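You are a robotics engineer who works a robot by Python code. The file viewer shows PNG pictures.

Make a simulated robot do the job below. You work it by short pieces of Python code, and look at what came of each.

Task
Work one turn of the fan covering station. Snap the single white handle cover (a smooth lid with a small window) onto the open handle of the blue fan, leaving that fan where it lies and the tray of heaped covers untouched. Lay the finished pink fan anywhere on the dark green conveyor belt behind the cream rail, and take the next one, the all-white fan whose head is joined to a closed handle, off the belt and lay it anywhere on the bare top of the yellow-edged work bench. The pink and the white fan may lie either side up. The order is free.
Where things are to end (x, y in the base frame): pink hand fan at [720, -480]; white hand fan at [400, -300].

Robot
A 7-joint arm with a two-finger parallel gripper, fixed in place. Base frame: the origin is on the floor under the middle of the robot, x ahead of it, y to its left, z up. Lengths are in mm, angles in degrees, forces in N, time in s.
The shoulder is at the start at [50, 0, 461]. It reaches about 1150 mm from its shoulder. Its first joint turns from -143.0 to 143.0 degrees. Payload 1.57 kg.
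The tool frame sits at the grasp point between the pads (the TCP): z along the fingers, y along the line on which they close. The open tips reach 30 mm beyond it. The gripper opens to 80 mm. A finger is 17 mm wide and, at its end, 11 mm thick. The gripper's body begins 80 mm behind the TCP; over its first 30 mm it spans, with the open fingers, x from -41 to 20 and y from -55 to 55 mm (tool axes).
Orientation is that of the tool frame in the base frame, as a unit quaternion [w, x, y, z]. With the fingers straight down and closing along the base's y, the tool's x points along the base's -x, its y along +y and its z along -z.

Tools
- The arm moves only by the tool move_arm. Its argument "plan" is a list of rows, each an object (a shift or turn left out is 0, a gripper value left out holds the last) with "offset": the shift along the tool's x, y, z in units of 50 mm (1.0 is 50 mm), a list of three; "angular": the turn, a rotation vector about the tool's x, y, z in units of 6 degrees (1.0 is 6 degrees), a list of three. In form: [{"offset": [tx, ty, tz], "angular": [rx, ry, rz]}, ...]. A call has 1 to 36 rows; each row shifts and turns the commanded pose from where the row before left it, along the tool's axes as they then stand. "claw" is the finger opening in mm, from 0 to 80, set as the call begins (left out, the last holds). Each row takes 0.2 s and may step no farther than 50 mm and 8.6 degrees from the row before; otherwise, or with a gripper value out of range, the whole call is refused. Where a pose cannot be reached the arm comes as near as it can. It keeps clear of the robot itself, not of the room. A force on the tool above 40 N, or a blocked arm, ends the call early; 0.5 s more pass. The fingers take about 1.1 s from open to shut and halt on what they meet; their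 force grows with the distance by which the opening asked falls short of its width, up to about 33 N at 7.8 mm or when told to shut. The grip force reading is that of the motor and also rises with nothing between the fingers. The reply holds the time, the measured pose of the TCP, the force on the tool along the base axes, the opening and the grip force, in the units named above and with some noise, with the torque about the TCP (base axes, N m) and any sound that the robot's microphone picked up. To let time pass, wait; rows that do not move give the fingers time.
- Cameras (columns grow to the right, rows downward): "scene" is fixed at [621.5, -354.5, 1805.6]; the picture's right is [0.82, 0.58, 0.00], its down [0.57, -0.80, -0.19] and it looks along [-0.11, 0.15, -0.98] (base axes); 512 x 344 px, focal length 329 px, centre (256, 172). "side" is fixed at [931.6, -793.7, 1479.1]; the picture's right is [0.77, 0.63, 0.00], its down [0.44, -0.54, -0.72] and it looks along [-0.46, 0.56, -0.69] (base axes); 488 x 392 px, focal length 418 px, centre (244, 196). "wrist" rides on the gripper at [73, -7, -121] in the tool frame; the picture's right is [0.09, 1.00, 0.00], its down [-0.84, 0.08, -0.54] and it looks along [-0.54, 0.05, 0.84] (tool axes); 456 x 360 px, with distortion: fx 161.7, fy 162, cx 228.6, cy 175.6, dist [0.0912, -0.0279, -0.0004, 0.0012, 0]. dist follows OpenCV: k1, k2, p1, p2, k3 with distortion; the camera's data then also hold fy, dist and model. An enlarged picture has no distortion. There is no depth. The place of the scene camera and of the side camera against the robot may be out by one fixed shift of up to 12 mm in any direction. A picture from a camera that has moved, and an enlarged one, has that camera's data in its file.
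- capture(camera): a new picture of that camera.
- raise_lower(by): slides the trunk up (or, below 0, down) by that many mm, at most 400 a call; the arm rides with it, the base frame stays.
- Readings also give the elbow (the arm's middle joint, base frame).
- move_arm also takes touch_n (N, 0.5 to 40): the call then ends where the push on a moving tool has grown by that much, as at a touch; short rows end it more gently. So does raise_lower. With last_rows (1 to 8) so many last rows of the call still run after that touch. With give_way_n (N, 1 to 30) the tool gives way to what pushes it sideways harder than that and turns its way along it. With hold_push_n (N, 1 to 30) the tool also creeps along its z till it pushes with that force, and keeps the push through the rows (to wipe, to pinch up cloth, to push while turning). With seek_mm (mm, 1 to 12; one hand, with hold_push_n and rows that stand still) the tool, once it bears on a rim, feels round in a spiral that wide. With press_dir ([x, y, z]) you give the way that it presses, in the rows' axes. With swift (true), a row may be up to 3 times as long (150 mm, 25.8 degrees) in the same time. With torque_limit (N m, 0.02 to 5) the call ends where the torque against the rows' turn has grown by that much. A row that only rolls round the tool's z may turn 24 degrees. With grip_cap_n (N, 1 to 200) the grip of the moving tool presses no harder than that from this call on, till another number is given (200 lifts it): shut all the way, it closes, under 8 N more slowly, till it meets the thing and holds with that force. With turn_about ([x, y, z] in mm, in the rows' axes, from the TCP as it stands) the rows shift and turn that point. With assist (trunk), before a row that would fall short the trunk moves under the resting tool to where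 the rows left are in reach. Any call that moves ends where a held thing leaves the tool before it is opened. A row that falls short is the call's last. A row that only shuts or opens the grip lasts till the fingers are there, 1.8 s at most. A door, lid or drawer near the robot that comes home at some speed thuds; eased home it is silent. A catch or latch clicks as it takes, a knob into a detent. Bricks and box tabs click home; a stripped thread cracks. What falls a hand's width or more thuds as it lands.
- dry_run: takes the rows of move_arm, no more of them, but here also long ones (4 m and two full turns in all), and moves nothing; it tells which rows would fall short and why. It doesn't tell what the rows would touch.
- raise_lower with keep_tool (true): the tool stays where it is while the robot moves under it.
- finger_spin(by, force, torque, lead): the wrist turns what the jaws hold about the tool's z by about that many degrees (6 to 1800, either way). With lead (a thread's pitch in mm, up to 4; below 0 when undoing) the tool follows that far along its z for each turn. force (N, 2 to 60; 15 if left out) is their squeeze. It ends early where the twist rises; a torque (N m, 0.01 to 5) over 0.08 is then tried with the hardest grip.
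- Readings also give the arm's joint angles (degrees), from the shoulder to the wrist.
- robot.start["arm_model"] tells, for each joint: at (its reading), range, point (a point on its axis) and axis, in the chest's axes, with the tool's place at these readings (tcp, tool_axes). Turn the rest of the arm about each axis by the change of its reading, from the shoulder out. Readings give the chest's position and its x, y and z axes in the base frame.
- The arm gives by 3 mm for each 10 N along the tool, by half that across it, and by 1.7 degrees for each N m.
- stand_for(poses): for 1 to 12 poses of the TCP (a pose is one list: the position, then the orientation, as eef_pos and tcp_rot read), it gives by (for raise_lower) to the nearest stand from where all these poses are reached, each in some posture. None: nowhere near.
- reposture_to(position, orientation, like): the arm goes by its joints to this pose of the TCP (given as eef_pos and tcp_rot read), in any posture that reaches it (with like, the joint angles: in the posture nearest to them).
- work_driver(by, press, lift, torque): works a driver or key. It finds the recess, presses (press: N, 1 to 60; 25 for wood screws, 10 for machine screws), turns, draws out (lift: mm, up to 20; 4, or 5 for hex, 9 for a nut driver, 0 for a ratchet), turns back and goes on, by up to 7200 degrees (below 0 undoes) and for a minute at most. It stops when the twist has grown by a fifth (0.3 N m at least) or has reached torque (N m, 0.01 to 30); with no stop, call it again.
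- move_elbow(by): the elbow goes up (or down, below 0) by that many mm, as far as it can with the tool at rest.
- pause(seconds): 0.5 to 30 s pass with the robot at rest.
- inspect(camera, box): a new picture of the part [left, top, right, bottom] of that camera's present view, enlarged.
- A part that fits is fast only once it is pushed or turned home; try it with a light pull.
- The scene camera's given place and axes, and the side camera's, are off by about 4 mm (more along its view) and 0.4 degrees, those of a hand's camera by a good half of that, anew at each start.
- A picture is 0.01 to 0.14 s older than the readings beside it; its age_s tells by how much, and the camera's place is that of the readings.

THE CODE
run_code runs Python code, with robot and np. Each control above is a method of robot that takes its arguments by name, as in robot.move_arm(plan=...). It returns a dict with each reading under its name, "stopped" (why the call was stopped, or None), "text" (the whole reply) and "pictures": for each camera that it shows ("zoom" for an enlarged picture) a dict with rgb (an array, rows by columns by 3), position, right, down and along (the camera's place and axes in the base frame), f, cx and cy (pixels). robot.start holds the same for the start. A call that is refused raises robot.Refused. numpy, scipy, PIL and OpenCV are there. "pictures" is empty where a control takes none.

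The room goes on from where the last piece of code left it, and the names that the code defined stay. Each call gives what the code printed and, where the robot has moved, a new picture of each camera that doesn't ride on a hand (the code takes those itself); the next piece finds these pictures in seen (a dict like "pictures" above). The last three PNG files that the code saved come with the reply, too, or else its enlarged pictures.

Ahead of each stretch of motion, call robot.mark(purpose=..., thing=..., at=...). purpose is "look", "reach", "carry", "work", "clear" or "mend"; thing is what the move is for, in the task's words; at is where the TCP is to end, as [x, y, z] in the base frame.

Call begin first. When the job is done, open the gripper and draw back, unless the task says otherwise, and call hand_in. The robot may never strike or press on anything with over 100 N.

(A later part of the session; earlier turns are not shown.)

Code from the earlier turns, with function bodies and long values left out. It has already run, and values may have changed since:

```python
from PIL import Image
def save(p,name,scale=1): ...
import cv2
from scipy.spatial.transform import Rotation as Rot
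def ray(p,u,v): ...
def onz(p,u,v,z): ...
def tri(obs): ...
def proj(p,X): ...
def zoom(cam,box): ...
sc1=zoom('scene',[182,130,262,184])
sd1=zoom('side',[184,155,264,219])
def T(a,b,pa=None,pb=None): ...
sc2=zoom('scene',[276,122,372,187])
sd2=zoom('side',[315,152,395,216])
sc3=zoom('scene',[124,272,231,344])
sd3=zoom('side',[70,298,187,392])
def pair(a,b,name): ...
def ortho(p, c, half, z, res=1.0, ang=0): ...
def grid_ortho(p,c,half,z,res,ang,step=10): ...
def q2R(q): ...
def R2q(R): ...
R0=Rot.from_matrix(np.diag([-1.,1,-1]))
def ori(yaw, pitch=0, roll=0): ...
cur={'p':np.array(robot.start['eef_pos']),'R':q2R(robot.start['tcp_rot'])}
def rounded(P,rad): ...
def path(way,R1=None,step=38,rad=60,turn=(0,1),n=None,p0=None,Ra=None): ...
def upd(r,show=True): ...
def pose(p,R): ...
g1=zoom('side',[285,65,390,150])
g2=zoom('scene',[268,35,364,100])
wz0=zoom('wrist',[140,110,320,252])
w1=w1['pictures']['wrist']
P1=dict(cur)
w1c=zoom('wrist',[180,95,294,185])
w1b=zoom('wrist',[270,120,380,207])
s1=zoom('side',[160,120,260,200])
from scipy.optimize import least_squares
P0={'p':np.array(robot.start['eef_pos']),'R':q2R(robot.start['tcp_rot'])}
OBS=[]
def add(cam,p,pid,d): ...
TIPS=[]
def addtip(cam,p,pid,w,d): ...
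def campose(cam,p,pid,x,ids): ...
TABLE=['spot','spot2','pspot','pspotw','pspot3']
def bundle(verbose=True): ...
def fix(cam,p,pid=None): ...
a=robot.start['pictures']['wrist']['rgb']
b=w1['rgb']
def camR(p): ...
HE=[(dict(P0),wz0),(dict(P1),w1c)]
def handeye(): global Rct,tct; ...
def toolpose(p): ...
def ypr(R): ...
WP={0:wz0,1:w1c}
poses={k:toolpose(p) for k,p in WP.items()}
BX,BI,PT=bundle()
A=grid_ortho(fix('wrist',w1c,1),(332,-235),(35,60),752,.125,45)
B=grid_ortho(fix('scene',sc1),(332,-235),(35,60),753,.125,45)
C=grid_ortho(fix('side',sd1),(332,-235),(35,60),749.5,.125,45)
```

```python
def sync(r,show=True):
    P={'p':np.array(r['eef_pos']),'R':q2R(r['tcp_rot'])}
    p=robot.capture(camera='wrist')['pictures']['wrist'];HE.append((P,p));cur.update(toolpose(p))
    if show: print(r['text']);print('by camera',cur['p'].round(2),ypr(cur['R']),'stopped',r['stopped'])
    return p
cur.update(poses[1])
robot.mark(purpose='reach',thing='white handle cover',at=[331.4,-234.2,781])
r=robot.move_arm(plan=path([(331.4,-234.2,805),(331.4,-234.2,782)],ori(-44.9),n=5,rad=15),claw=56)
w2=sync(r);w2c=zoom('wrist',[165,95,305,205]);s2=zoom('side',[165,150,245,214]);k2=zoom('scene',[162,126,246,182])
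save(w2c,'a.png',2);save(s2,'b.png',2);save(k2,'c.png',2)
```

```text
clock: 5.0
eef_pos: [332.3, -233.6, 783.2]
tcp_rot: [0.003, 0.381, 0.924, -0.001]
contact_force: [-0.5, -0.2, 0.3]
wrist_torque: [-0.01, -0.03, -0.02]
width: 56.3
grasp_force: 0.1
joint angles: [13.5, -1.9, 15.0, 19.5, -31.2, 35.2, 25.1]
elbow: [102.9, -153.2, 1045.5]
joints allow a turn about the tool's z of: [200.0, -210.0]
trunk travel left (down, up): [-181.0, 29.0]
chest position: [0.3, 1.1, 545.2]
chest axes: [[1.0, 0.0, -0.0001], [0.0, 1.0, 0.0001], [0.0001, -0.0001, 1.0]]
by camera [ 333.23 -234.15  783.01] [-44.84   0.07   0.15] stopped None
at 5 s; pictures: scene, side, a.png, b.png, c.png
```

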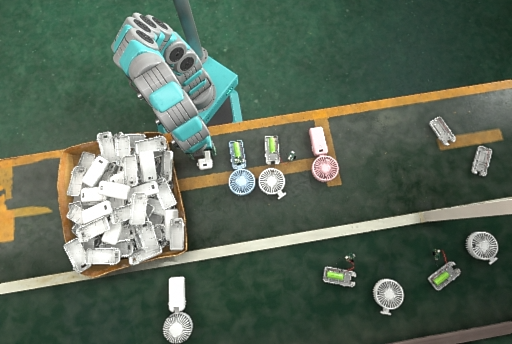

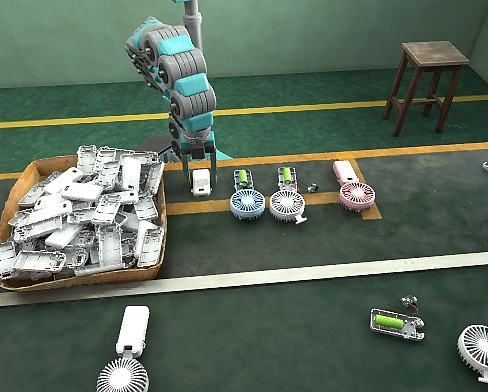

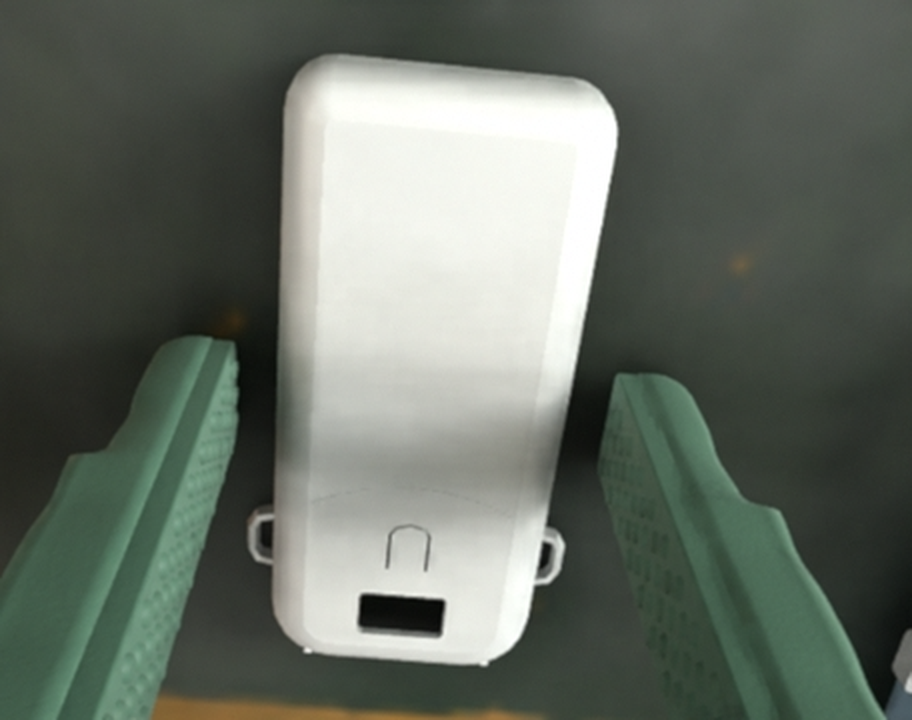

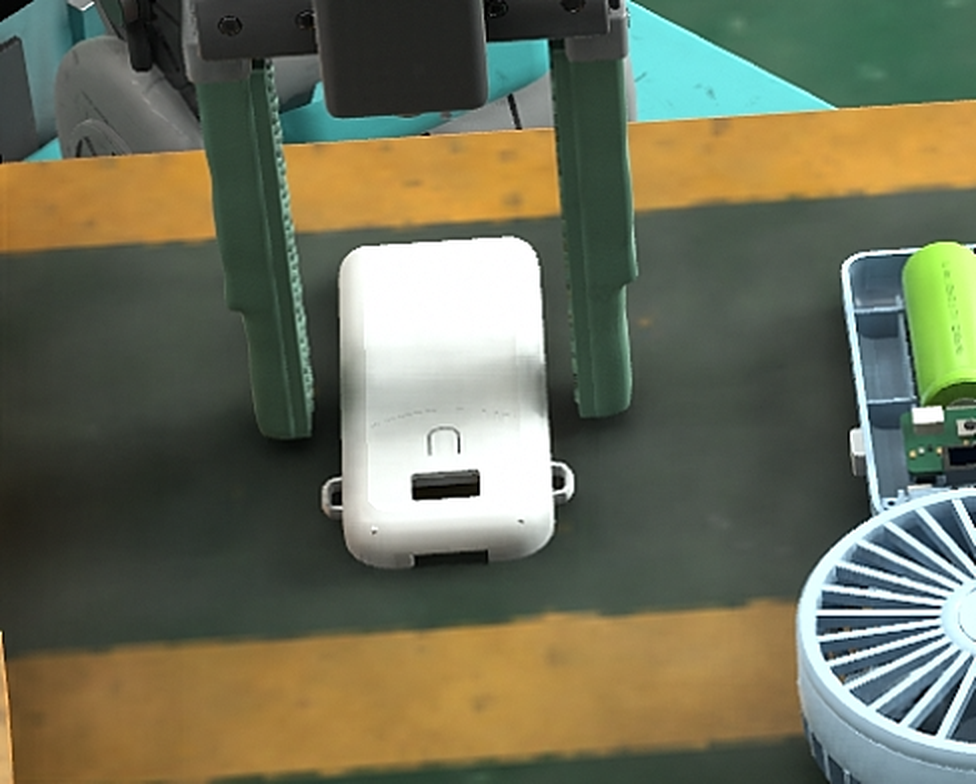

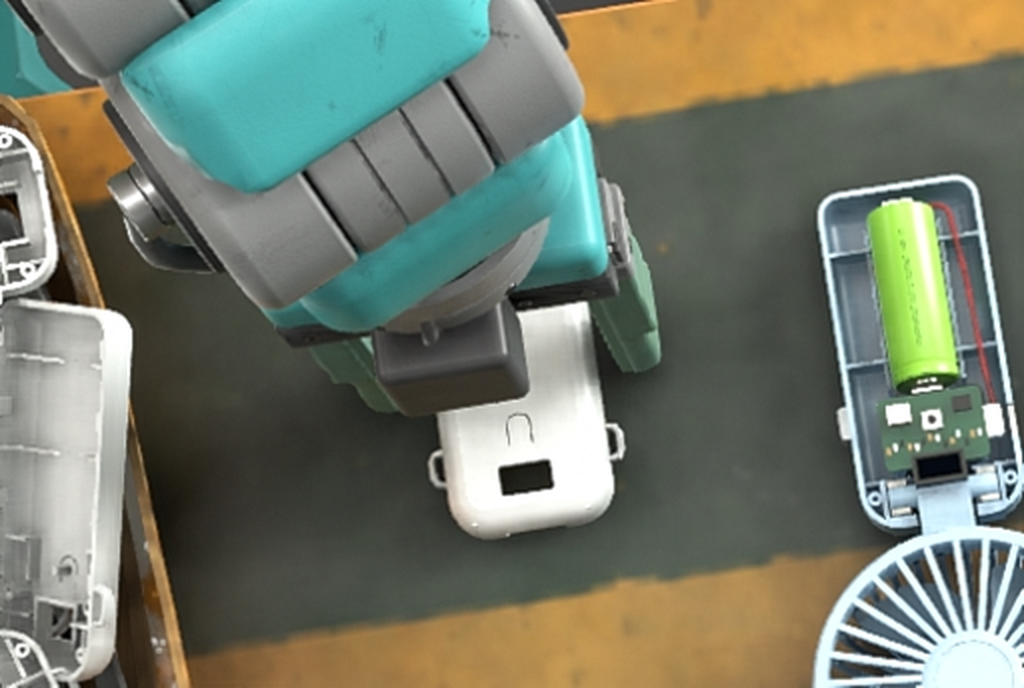

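```python
w2b=zoom('wrist',[290,125,420,228]);save(w2b,'a.png',2)
WP[2]=w2c;handeye();poses={k:toolpose(p) for k,p in WP.items()}
add('wrist',w2c,2,{'spot':(740,264),'c_tl':(360,593),'c_tr':(445,599),'c_br':(441,638),'c_bl':(358,632),'c_arch':(410,524)})
addtip('wrist',w2c,2,56,{(1,-1):(236,343),(-1,-1):(239,431),(1,1):(617,374),(-1,1):(598,464)})
addtip('side',s2,2,56,{(-1,-1):(312,437),(-1,1):(580,417)})
addtip('scene',k2,2,56,{(-1,1):(622,373)})
BX,BI,PT=bundle()
```

```text
[[  73.79   -6.27 -122.87]
 [  74.03   -7.93 -121.1 ]
 [  72.15   -6.83 -121.32]] [  73.3218766    -7.01324189 -121.4       ]
cost 41.1 n 109 table 749.95 0.8
[-1.44 -0.97 -6.13  0.48  0.12 -0.48  2.96  1.   -7.52  0.17 -0.27 -0.04
 -1.25 -2.2   1.38 -0.06  0.05 -0.02  5.88  1.85  3.89 -0.37  0.85 -0.15]
[[ 0.11 -0.16 -0.08  0.02 -0.01  0.  ]
 [ 0.36  0.14  0.37  0.02 -0.09  0.02]
 [-0.61  0.02 -0.27  0.    0.03  0.02]]
bossR [ 463.9 -183.8  768.2] [0.5 0.4 0.9]
button [ 438.1 -183.9  771.4] [0.4 0.4 0.8]
c_arch [ 344.3 -246.6  760.8] [0.4 0.3 0.8]
c_bl [ 355.1 -267.1  761. ] [0.4 0.3 0.8]
c_br [ 365.2 -257.1  760.9] [0.4 0.3 0.8]
c_tl [ 349.3 -261.4  761.1] [0.4 0.3 0.8]
c_tr [ 359.3 -251.5  760.8] [0.4 0.3 0.8]
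chip [ 441.5 -175.3  770.6] [0.4 0.4 0.8]
disp [ 448.  -193.9  775.8] [0.4 0.4 0.8]
hub [ 491.  -236.4  788.5] [0.6 0.5 1. ]
p_arch [626.2  11.7 778.3] [0.6 1.  1.1]
p_bl [636.5  -9.3 779.7] [0.6 1.  1.1]
p_br [6.465e+02 6.000e-01 7.799e+02] [0.6 1.  1.1]
p_hub [681.3 -43.5 788.3] [0.7 1.  1.1]
p_tl [630.9  -3.3 779.2] [0.6 1.  1.1]
p_tr [640.8   6.6 779.1] [0.6 1.  1.1]
pspot [672.6 124.2 749.9] [0.6 1.1 0.8]
pspot3 [559.6  43.2 749.9] [0.5 0.8 0.8]
pspotw [659.7  92.4 750. ] [0.6 1.  0.8]
spot [ 345.4 -185.   749.9] [0.3 0.3 0.8]
spot2 [ 304.6 -249.6  749.9] [0.4 0.3 0.8]
w_fl [ 550.9 -672.1  777. ] [1.2 0.9 1.7]
w_fr [ 575.7 -652.   777.2] [1.2 0.8 1.7]
w_hub [ 594.4 -700.6  786.1] [1.3 0.9 1.8]
w_nl [ 549.1 -658.3  778.1] [1.2 0.8 1.7]
w_nr [ 561.3 -648.4  778.3] [1.2 0.8 1.7]
wcomp [ 430.  -187.9  772.8] [0.4 0.3 0.8]
at 5 s; pictures: a.png
```

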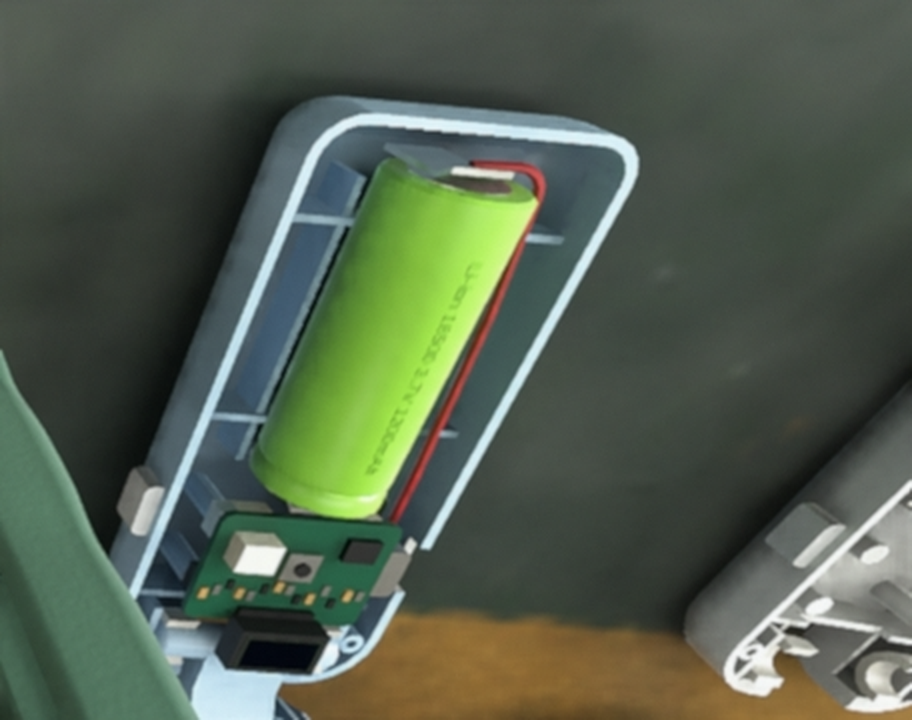

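```python
add('wrist',w2b,2,{'button':(303,570),'wcomp':(262,559),'chip':(363,552),'disp':(280,657),'bossR':(350,643)})
import inspect as _i
def bundle(verbose=True):
    ids=sorted(poses);names=sorted({o[3] for o in OBS});n0=24+6*len(ids)+1
    X0=[tri([(o[1],o[4],o[5]) for o in OBS if o[3]==k])[0] for k in names]
    x0=np.r_[np.zeros(n0-1),750,np.ravel(X0)]
    sig=np.r_[[3,3,8,.3,.3,.3]*2,[1.7,1.7,4,.17,.17,.17],[6]*3,[.7,.6,.7],[.7,.7,.7,.12,.12,.12]*len(ids)]
    def res(x):
        r=[];cache={}
        def cp(cam,p,pid):
            k=(cam,id(p))
            if k not in cache: cache[k]=campose(cam,p,pid,x,ids)
            return cache[k]
        for cam,p,pid,k,u,v in OBS:
            o,M=cp(cam,p,pid);j=n0+3*names.index(k);c=M.T@(x[j:j+3]-o)
            r+=[(p['f']*c[0]/c[2]+p['cx']-u)/.6,(p['f']*c[1]/c[2]+p['cy']-v)/.6]
        for cam,p,pid,(sx,sy,w),u,v in TIPS:
            o,M=cp(cam,p,pid);j=24+6*ids.index(pid)
            X=poses[pid]['p']+x[j:j+3]+(Rot.from_rotvec(np.radians(x[j+3:j+6]))*poses[pid]['R']).apply([sx*(8.3+x[21]),sy*(w/2+x[22]),30+x[23]])
            c=M.T@(X-o);r+=[(p['f']*c[0]/c[2]+p['cx']-u)/1.,(p['f']*c[1]/c[2]+p['cy']-v)/1.]
        for k in TABLE: r.append((x[n0+3*names.index(k)+2]-x[n0-1])/.2)
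        return np.r_[r,x[:n0-1]/sig]
    s=least_squares(res,x0,loss='soft_l1',f_scale=2);x=s.x;sd=np.sqrt(np.diag(np.linalg.inv(s.jac.T@s.jac)))
    PT={k:x[n0+3*i:n0+3*i+3] for i,k in enumerate(names)}
    print('cost',round(s.cost,1),'n',len(s.fun)-len(x),'table',x[n0-1].round(2),sd[n0-1].round(2));print(x[:24].round(2));print(x[24:n0-1].round(2).reshape(-1,6))
    if verbose:
        for i,k in enumerate(names): print(k,PT[k].round(1),sd[n0+3*i:n0+3*i+3].round(1))
    for i,o in enumerate(OBS+TIPS):
        e=s.fun[2*i:2*i+2]
        if np.abs(e).max()>2.3: print('  out',o[0],o[2],o[3],e.round(1))
    return x,ids,PT
np.set_printoptions(suppress=True)
BX,BI,PT=bundle()
from scipy.ndimage import map_coordinates
def frame(h): return Rot.from_euler('ZYX',[h[3],-h[4],h[5]],degrees=True)   # x toward head, z up
def rimpts(w):
    a=np.arange(-38,12,2.);b=np.arange(-13,14,2.)
    return np.vstack([np.c_[a,0*a-w,0*a],np.c_[a,0*a+w,0*a],np.c_[0*b-47.4,b,0*b]]),np.vstack([np.tile([1,0,0],(2*len(a),1)),np.tile([0,1,0],(len(b),1))])
views=[fix('scene',sc1),fix('side',sd1),fix('wrist',w1b,1),fix('wrist',w2b,2)]
h=np.array([422.3,-168.7,764.8,-44.9,4.5,0,21.3])
for it in range(4):
    M=[]
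    X,Tn=rimpts(h[6]);W=h[:3]+frame(h).apply(X);W2=W+frame(h).apply(Tn)
    for vi,p in enumerate(views):
        uv=proj(p,W);t=proj(p,W2)-uv;t/=np.linalg.norm(t,axis=1)[:,None];n=np.c_[-t[:,1],t[:,0]]
        ss=np.arange(-6,6.01,.2)*(1 if vi>1 else .7);g=p['rgb'][...,2].astype(float)
        for i in range(len(uv)):
            if vi==1 and i>=50 and abs(X[i,1])<10: continue
            q=uv[i]+ss[:,None]*n[i];v=map_coordinates(g,[q[:,1]-.5,q[:,0]-.5],order=1)
            wt=np.clip(v-(v.max()-35),0,None)
            M.append((vi,i,uv[i]+n[i]*(wt@ss)/wt.sum(),n[i]))
    def rr(h):
        W=h[:3]+frame(h).apply(rimpts(h[6])[0]);U=[proj(p,W) for p in views]
        return np.array([(U[vi][i]-q)@n for vi,i,q,n in M])
    s=least_squares(rr,h,loss='soft_l1',f_scale=.5);h=s.x;print(h.round(2),np.std(s.fun).round(2))
def plane_view(p,h,half=(32,58),res=.125,dz=0,grid=True):
    n=int(2*half[0]/res);m=int(2*half[1]/res)
    I,J=np.meshgrid((np.arange(n)+.5)*res-half[0],(np.arange(m)+.5)*res-half[1])
    X=np.array(h[:3])+frame(h).apply(np.c_[J.ravel(),I.ravel(),0*I.ravel()+dz])
    uv=proj(p,X).astype(np.float32)-.5
    im=cv2.remap(p['rgb'],uv[:,0].reshape(m,n),uv[:,1].reshape(m,n),cv2.INTER_CUBIC)
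    if grid:
        for a in(-22.2,0,22.2): x=int((a+half[0])/res);im[::2,x]=(255,0,0)
        for a in(-48.2,0,48.2): y=int((a+half[1])/res);im[y,::2]=(255,0,0)
    return im
Image.fromarray(np.hstack([plane_view(p,h,(28,56)) for p in views])).save('a.png')
```

```text
cost 37.7 n 119 table 749.87 0.9
[-1.04 -1.01 -5.36  0.4   0.1  -0.42  2.52  0.55 -7.83  0.06 -0.26  0.
 -1.02 -1.98  1.36  0.02 -0.02 -0.03  5.09  2.96  5.11 -0.37  0.88 -0.13]
[[ 0.54 -0.67 -0.28  0.02 -0.01  0.  ]
 [ 0.17  0.39  0.61  0.03 -0.06 -0.02]
 [-0.86  0.19 -0.35 -0.01  0.04  0.06]]
bossR [ 463.8 -183.8  767.9] [0.6 0.6 1. ]
button [ 437.9 -183.7  771.4] [0.6 0.5 0.9]
c_arch [ 344.1 -246.4  760.8] [0.6 0.5 0.9]
c_bl [ 354.9 -266.9  761. ] [0.6 0.6 0.9]
c_br [ 365.  -256.9  760.9] [0.6 0.6 0.9]
c_tl [ 349.  -261.2  761.2] [0.6 0.6 0.9]
c_tr [ 359.1 -251.3  760.8] [0.6 0.5 0.9]
chip [ 441.3 -175.2  770.6] [0.6 0.5 0.9]
disp [ 447.9 -193.7  776. ] [0.6 0.5 0.9]
hub [ 490.9 -236.3  788.7] [0.7 0.7 1.1]
p_arch [626.3  11.7 778.4] [0.8 1.1 1.1]
p_bl [636.5  -9.3 779.7] [0.9 1.  1.2]
p_br [646.5   0.5 780. ] [0.9 1.1 1.2]
p_hub [681.3 -43.6 788.5] [0.9 1.1 1.2]
p_tl [630.9  -3.4 779.3] [0.8 1.1 1.1]
p_tr [640.8   6.5 779.2] [0.9 1.1 1.2]
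pspot [672.8 124.1 749.9] [0.9 1.2 0.9]
pspot3 [559.6  43.2 749.9] [0.7 0.9 0.9]
pspotw [659.9  92.2 749.9] [0.9 1.2 0.9]
spot [ 345.2 -184.8  749.9] [0.5 0.5 0.9]
spot2 [ 304.4 -249.4  749.9] [0.6 0.6 0.9]
w_fl [ 550.3 -672.1  777.8] [1.4 1.4 1.8]
w_fr [ 575.2 -652.   778. ] [1.4 1.3 1.8]
w_hub [ 593.8 -700.6  787. ] [1.5 1.4 1.9]
w_nl [ 548.5 -658.3  778.9] [1.4 1.3 1.8]
w_nr [ 560.7 -648.4  779.1] [1.4 1.3 1.8]
wcomp [ 429.8 -187.7  772.9] [0.6 0.5 0.9]
  out wrist 1 disp [2.3 0.7]
[ 423.   -169.03  765.62  -44.82    3.87    0.11   21.38] 0.09
[ 423.03 -169.06  765.61  -44.79    3.79    0.1    21.38] 0.09
[ 423.03 -169.06  765.61  -44.79    3.79    0.1    21.38] 0.09
[ 423.03 -169.06  765.61  -44.79    3.79    0.1    21.38] 0.09
at 5 s; pictures: a.png
```

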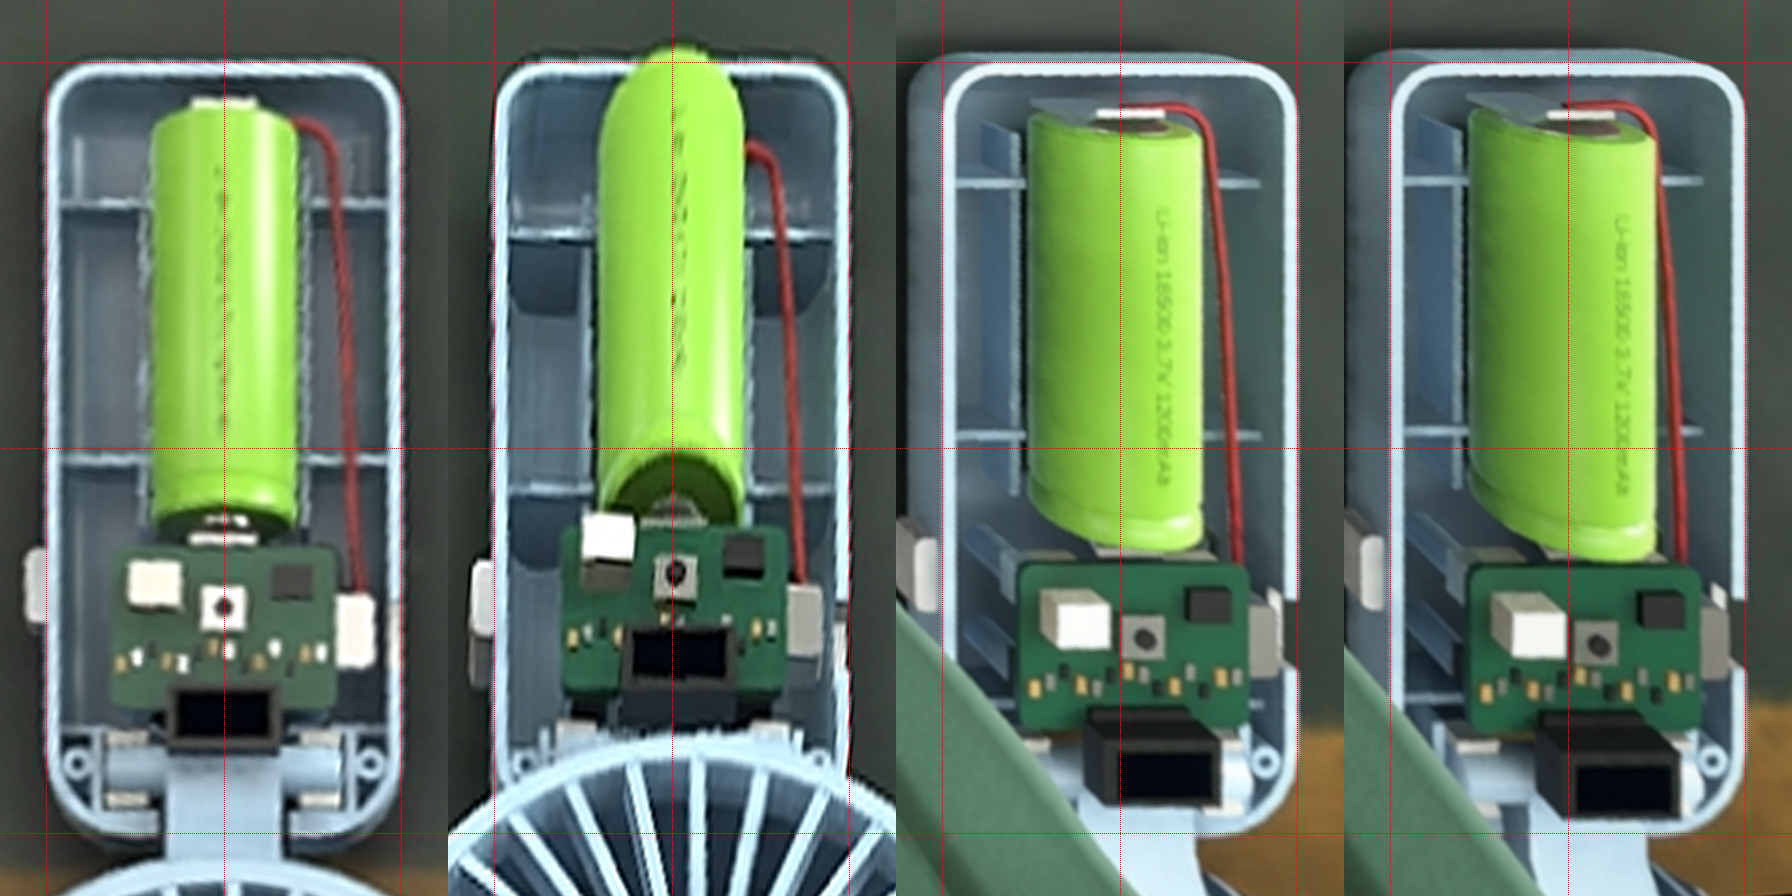

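```python
H=h.copy()
def fitted(pid):
    j=24+6*BI.index(pid);return {'p':poses[pid]['p']+BX[j:j+3],'R':Rot.from_rotvec(np.radians(BX[j+3:j+6]))*poses[pid]['R']}
cur.update(fitted(2));print(cur['p'],ypr(cur['R']))
Z={'offset':[0,0,0]}
r=robot.move_arm(plan=path([(332.0,-234.1,780.9)],n=1)+[Z]*4,claw=0,grip_cap_n=26)
w3=sync(r);w3c=zoom('wrist',[165,95,305,205]);s3=zoom('side',[165,150,245,214]);k3=zoom('scene',[162,126,246,182])
save(w3c,'a.png',2);save(s3,'b.png',2)
```

```text
[ 332.39650764 -234.10986149  782.77293472] [-44.77   0.15   0.07]
clock: 6.1
eef_pos: [333.0, -233.8, 782.6]
tcp_rot: [0.003, 0.381, 0.924, 0.0]
contact_force: [-1.6, -0.2, 0.7]
mean force: [-0.21, 0.0, 0.7]
wrist_torque: [0.0, 0.03, 0.01]
width: 42.8
grasp_force: 23.8
joint angles: [13.6, -1.9, 15.1, 19.6, -31.3, 35.1, 25.1]
elbow: [106.4, -152.0, 1043.3]
joints allow a turn about the tool's z of: [200.0, -210.0]
trunk travel left (down, up): [-181.0, 29.0]
chest position: [0.2, 1.1, 545.3]
chest axes: [[1.0, 0.0, 0.0], [0.0, 1.0, 0.0001], [0.0, -0.0001, 1.0]]
by camera [ 332.15 -234.98  781.74] [-44.91   0.18   0.06] stopped None
at 6 s; pictures: scene, side, a.png, b.png
```

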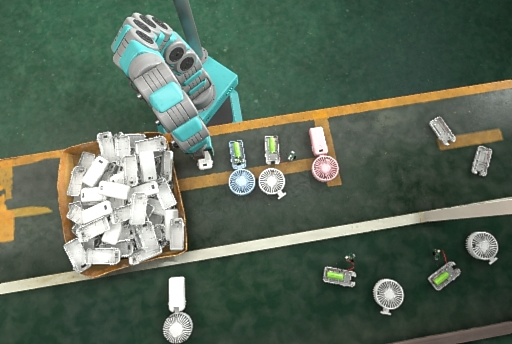

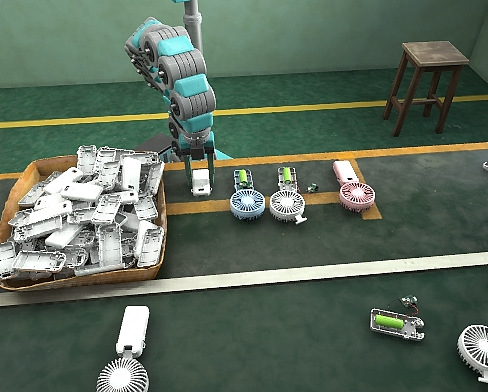

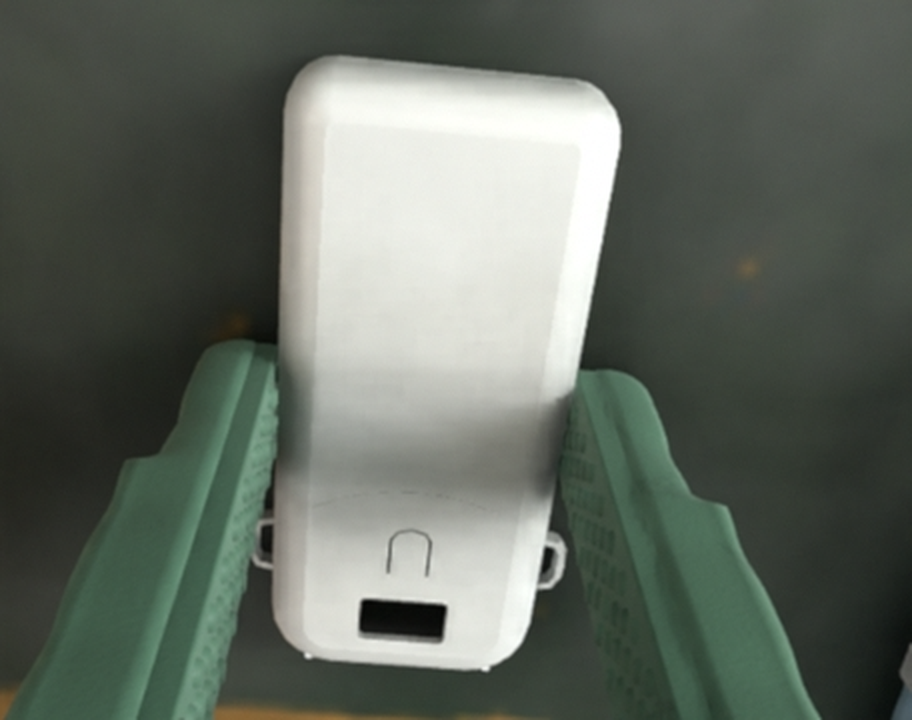

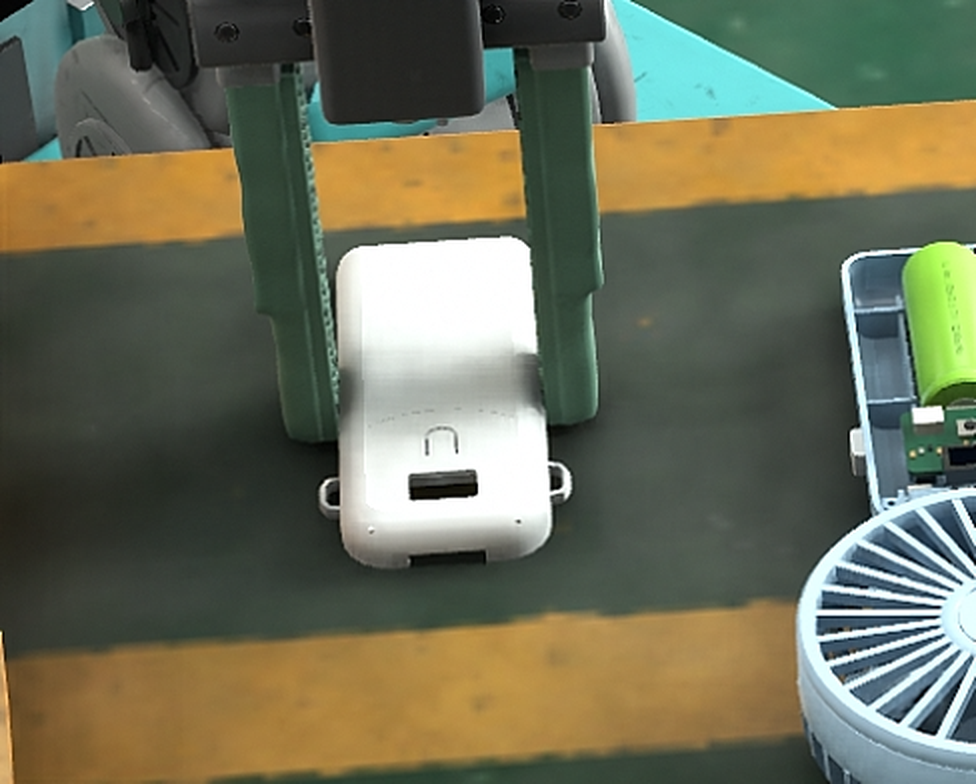

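```python
cur['p']=np.array([332.1,-234.5,781.4]);cur['R']=ori(-44.83,.18,.07)
FH=frame(H);RH=FH*R0
def hp(x,y,z): return H[:3]+FH.apply([x,y,z])
tgt=hp(0,0,31.5+13)
rows=path([(330,-232,824),hp(-8,0,31.5+27),tgt],RH,step=25,rad=[30,14],turn=(.2,.9))
print(len(rows),robot.dry_run(plan=rows)['text'])
robot.mark(purpose='carry',thing='white handle cover',at=hp(0,0,31.5).round(1).tolist())
r=robot.move_arm(plan=rows)
w4=sync(r);print(tgt);w4c=zoom('wrist',[165,95,305,205]);s4=zoom('side',[204,145,284,209]);k4=zoom('scene',[196,124,280,180])
save(w4c,'a.png',2);save(s4,'b.png',2);save(k4,'c.png',2)
```

```text
9 every row is in reach
clock: 8.5
eef_pos: [421.1, -166.1, 809.0]
tcp_rot: [0.029, 0.381, 0.924, -0.014]
contact_force: [0.5, 0.5, -0.5]
wrist_torque: [-0.01, 0.02, 0.02]
width: 42.8
grasp_force: 23.5
joint angles: [5.7, 0.7, 9.0, 17.3, -21.2, 34.9, 31.8]
elbow: [175.4, -99.4, 1061.2]
joints allow a turn about the tool's z of: [180.0, -220.0]
trunk travel left (down, up): [-181.0, 29.0]
chest position: [0.5, 1.3, 545.2]
chest axes: [[1.0, 0.0, -0.0006], [0.0, 1.0, -0.0003], [0.0006, 0.0003, 1.0]]
by camera [ 420.37 -165.98  808.31] [-44.87   3.6   -0.23] stopped None
[ 420.88309813 -167.04038897  810.00874107]
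at 8 s; pictures: scene, side, a.png, b.png, c.png
```

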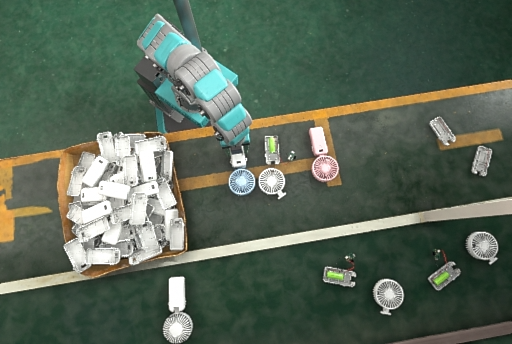

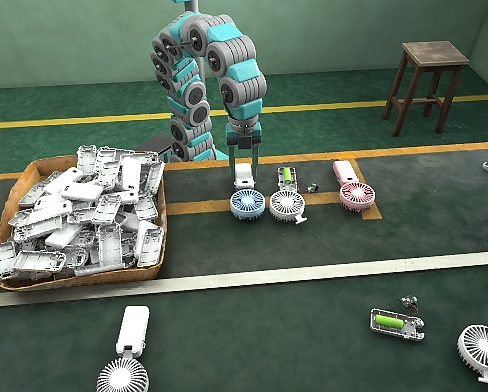

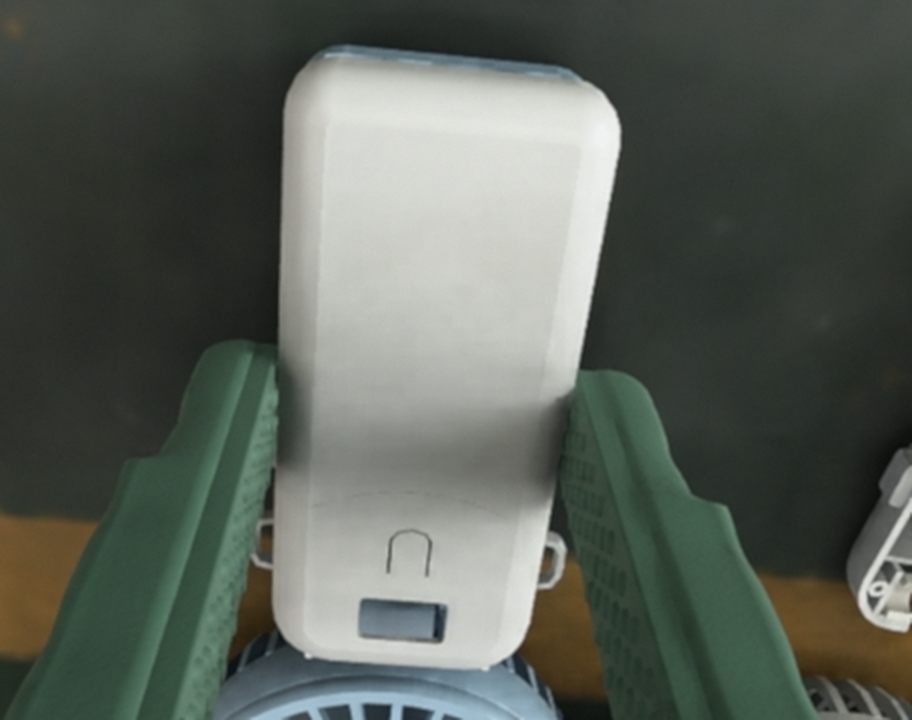

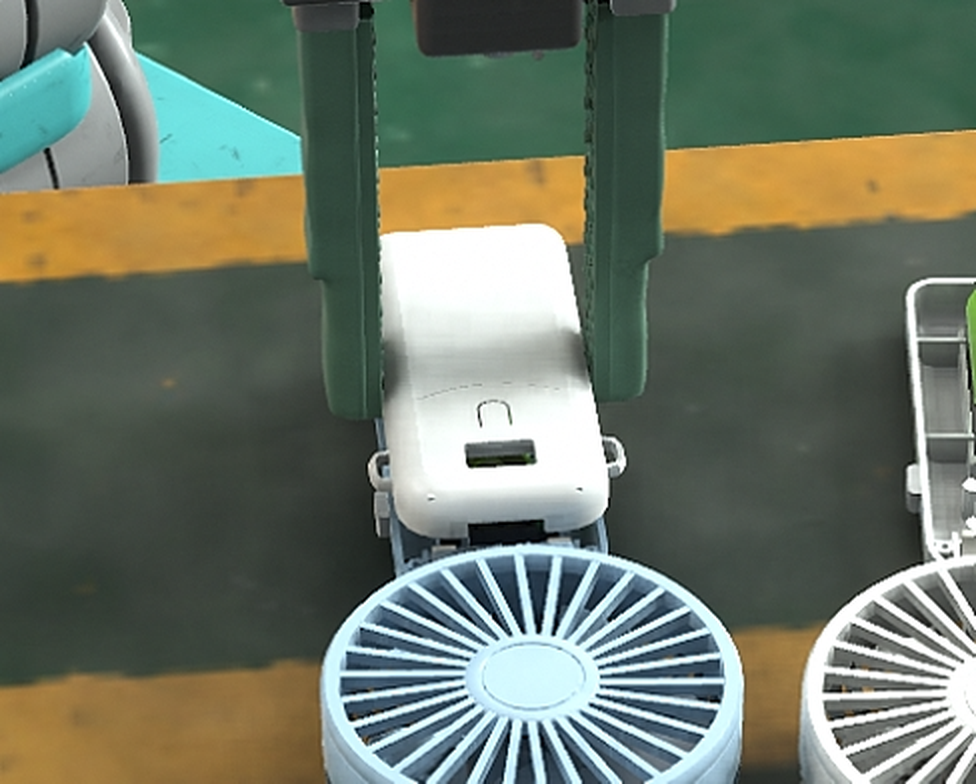

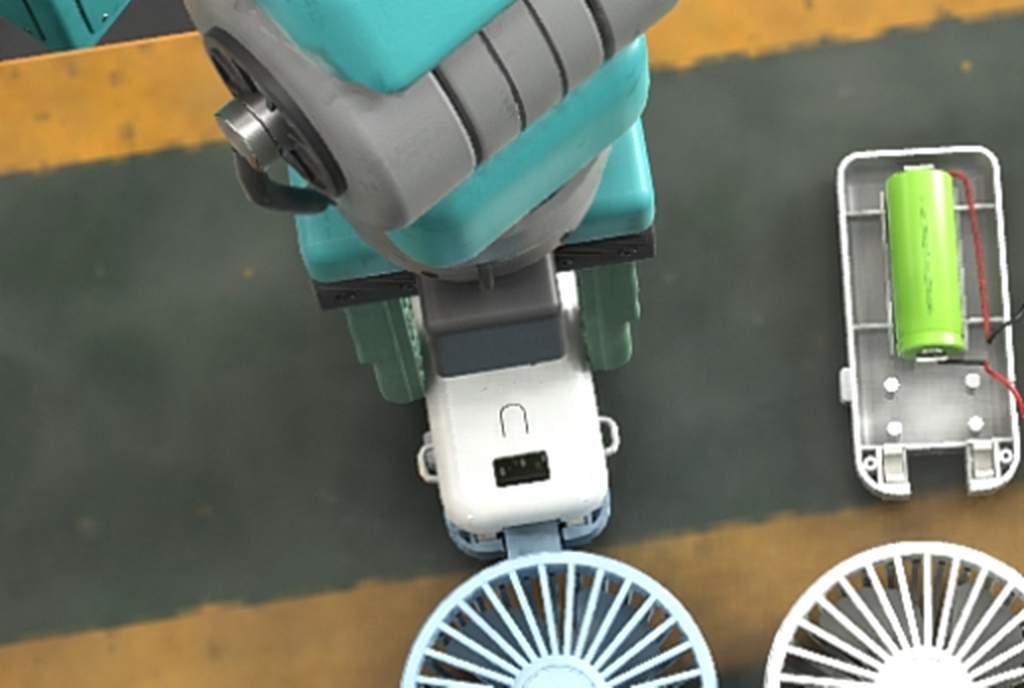

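```python
fk,fs=fix('scene',k4),fix('side',s4)
d={'c_tl':((494,457),(465,443)),'c_tr':((547,450),(534,439)),'c_br':((551,479),(538,463)),'c_bl':((498,487),(468,467)),'c_arch':((511,403),(493,399))}
C0=np.array([331.9,-234.2,749.9,-44.8,0,0])
for k,(a,b) in d.items():
    X,e=tri([(fk,a[0]/2,a[1]/2),(fs,b[0]/2,b[1]/2)]);l=FH.inv().apply(X-H[:3]);l0=frame(C0).inv().apply(PT[k]-C0[:3]);print(k,l.round(2),l0.round(2),(l-l0).round(2),np.round(e,2))
Image.fromarray(np.hstack([plane_view(p,C0,(28,56)) for p in [fix('scene',sc1),fix('side',sd1),fix('wrist',w1c,1),fix('wrist',w2c,2)]])).save('a.png')
Image.fromarray(np.hstack([plane_view(fk,H,(28,56),dz=0),plane_view(fk,H,(28,56),dz=12),plane_view(fs,H,(28,56),dz=0),plane_view(fs,H,(28,56),dz=12)])).save('b.png')
```

```text
c_tl [29.71 -6.55 23.15] [31.13 -7.1  11.26] [-1.43  0.54 11.89] [0.17 0.17]
c_tr [30.21  7.57 23.35] [31.3   7.05 10.87] [-1.1   0.52 12.47] [0.05 0.05]
c_br [38.23  7.47 23.34] [39.45  7.19 11.03] [-1.21  0.28 12.31] [0.02 0.02]
c_bl [38.08 -6.73 23.43] [39.33 -7.02 11.13] [-1.25  0.29 12.3 ] [0.16 0.16]
c_arch [15.92  0.35 23.48] [17.23 -0.1  10.91] [-1.31  0.44 12.57] [0.11 0.11]
at 8 s; pictures: a.png, b.png
```

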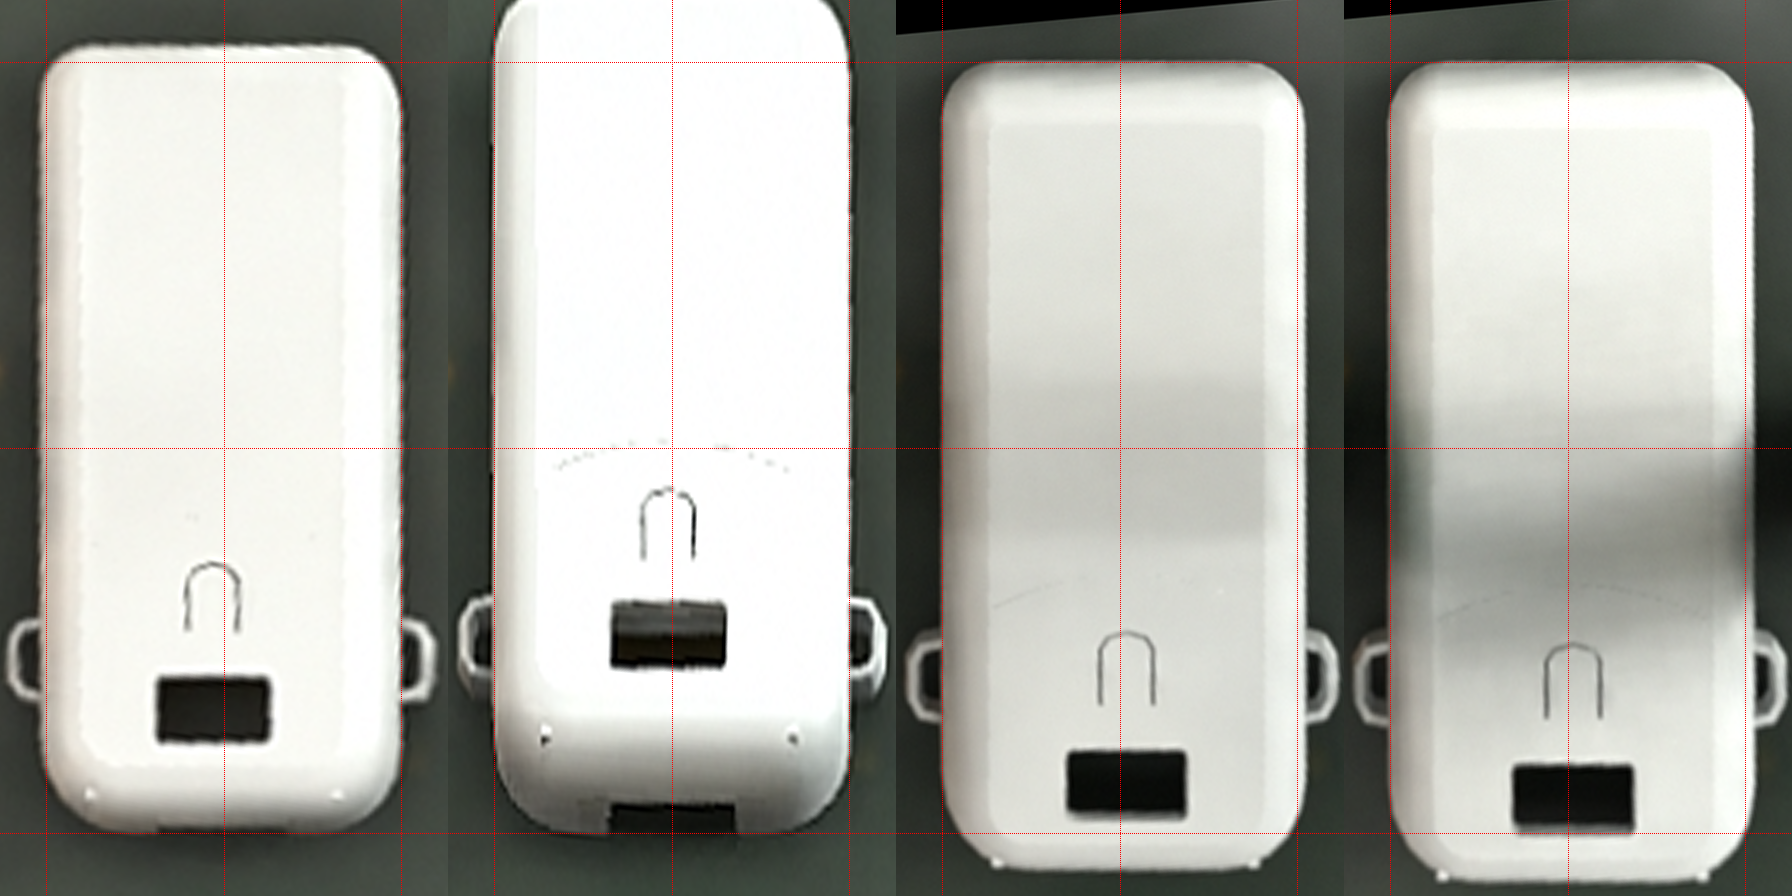

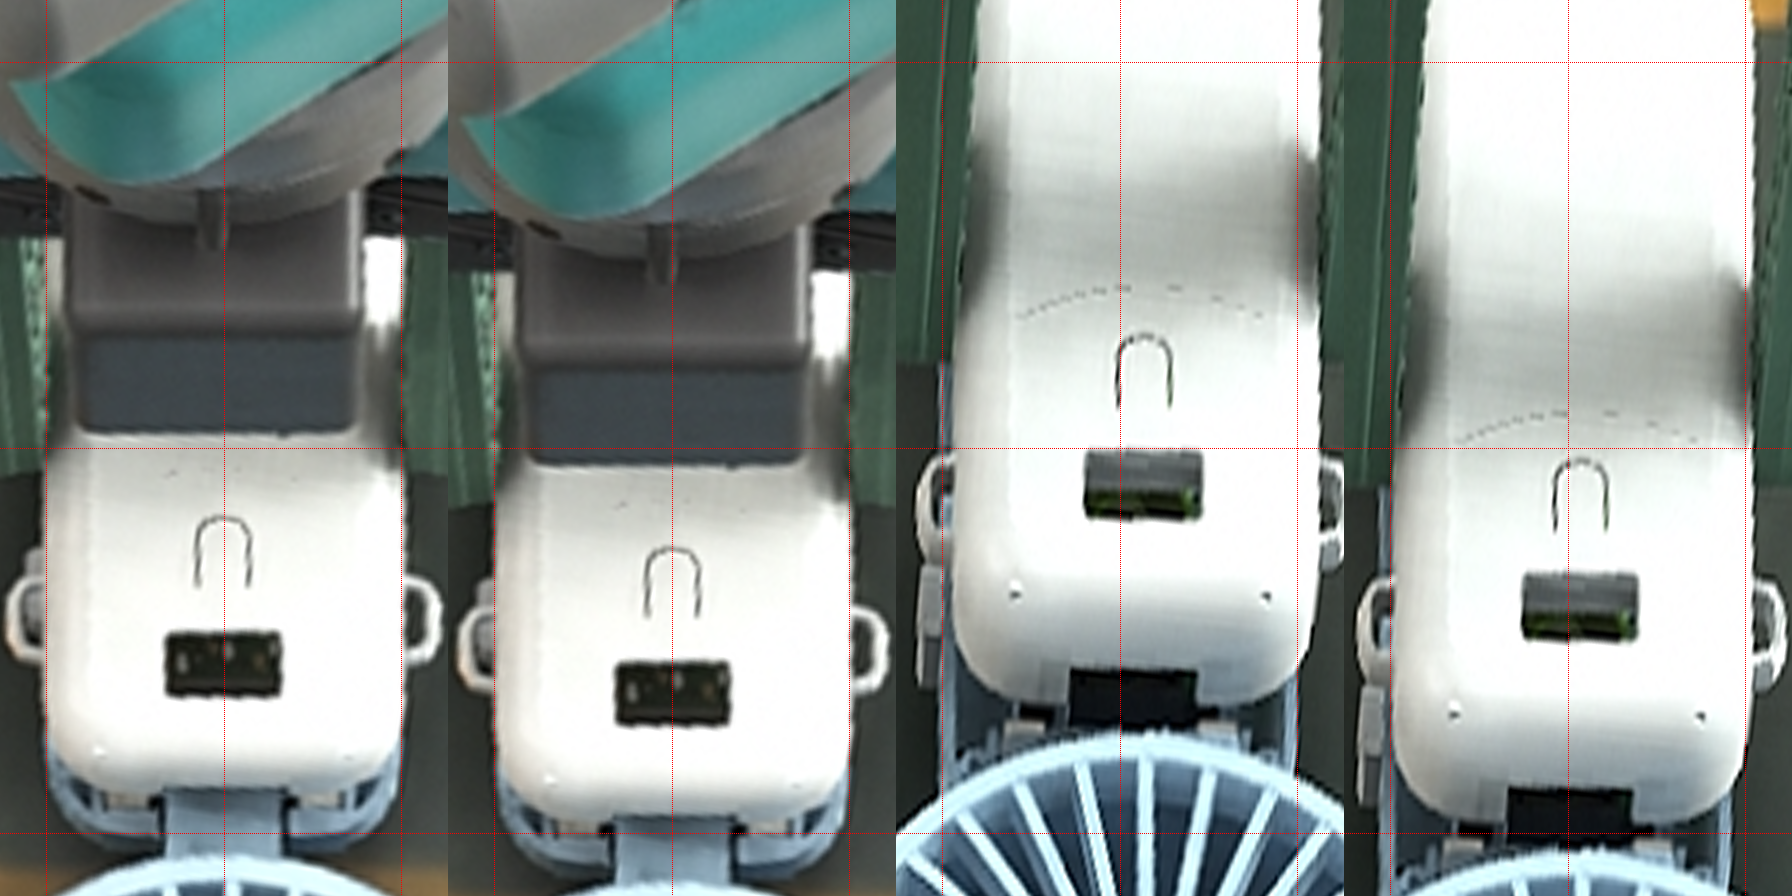

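```python
cur['R']=ori(-44.85,3.65,-.2);cc=hp(-1.25,.45,12.3);loc=np.array([0.3,0,31.4]);cur['p']=cc-cur['R'].apply(loc)
Rg=ori(-44.8,3.95,.1)
mid=hp(0,0,9)-Rg.apply(loc);tgt=hp(0,0,2.0)-Rg.apply(loc)
r=robot.move_arm(plan=path([mid,tgt],Rg,n=4,rad=2,turn=(0,.6)),touch_n=4)
w5=sync(r);print(tgt);w5c=zoom('wrist',[165,95,305,205]);s5=zoom('side',[204,145,284,209]);k5=zoom('scene',[196,124,280,180])
def shift(pa,pb,box):
    x0,y0,x1,y1=[v*2 for v in box];up=lambda p:cv2.resize(cv2.cvtColor(p['rgb'],cv2.COLOR_RGB2GRAY),None,fx=4,fy=4,interpolation=cv2.INTER_CUBIC)
    m=cv2.matchTemplate(up(pb),up(pa)[y0:y1,x0:x1],cv2.TM_CCOEFF_NORMED);_,v,_,l=cv2.minMaxLoc(m);return (np.array(l)-[x0,y0])/2,v
def cover_off(k,s):
    a,va=shift(k4,k,(470,392,570,500));b,vb=shift(s4,s,(420,392,595,505))
    X0=tri([(fk,511/2,403/2),(fs,493/2,399/2)])[0];X,e=tri([(fk,(511+a[0])/2,(403+a[1])/2),(fs,(493+b[0])/2,(399+b[1])/2)])
    o=FH.inv().apply(X-X0)+[-1.25,.45,12.3];print('cover offset',o.round(2),np.round([va,vb,e[0]],2));return o
cover_off(k5,s5)
save(w5c,'a.png',2);save(s5,'b.png',2);save(k5,'c.png',2)
```

```text
clock: 9.8
eef_pos: [422.0, -168.5, 799.2]
tcp_rot: [0.036, 0.381, 0.924, -0.013]
contact_force: [-0.8, 0.6, -0.3]
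wrist_torque: [0.01, 0.0, 0.02]
width: 42.8
grasp_force: 23.4
joint angles: [6.3, 0.5, 9.2, 18.0, -21.4, 33.9, 32.2]
elbow: [170.6, -102.6, 1060.4]
joints allow a turn about the tool's z of: [180.0, -220.0]
trunk travel left (down, up): [-181.0, 29.0]
chest position: [0.5, 1.3, 545.2]
chest axes: [[1.0, 0.0, -0.0006], [0.0, 1.0, -0.0002], [0.0006, 0.0002, 1.0]]
by camera [ 421.01 -166.61  799.69] [-44.98   4.25   0.18] stopped None
[ 421.5705983  -167.69362342  798.94795699]
cover offset [0.02 0.63 2.99] [0.99 0.97 0.13]
at 10 s; pictures: scene, side, a.png, b.png, c.png
```

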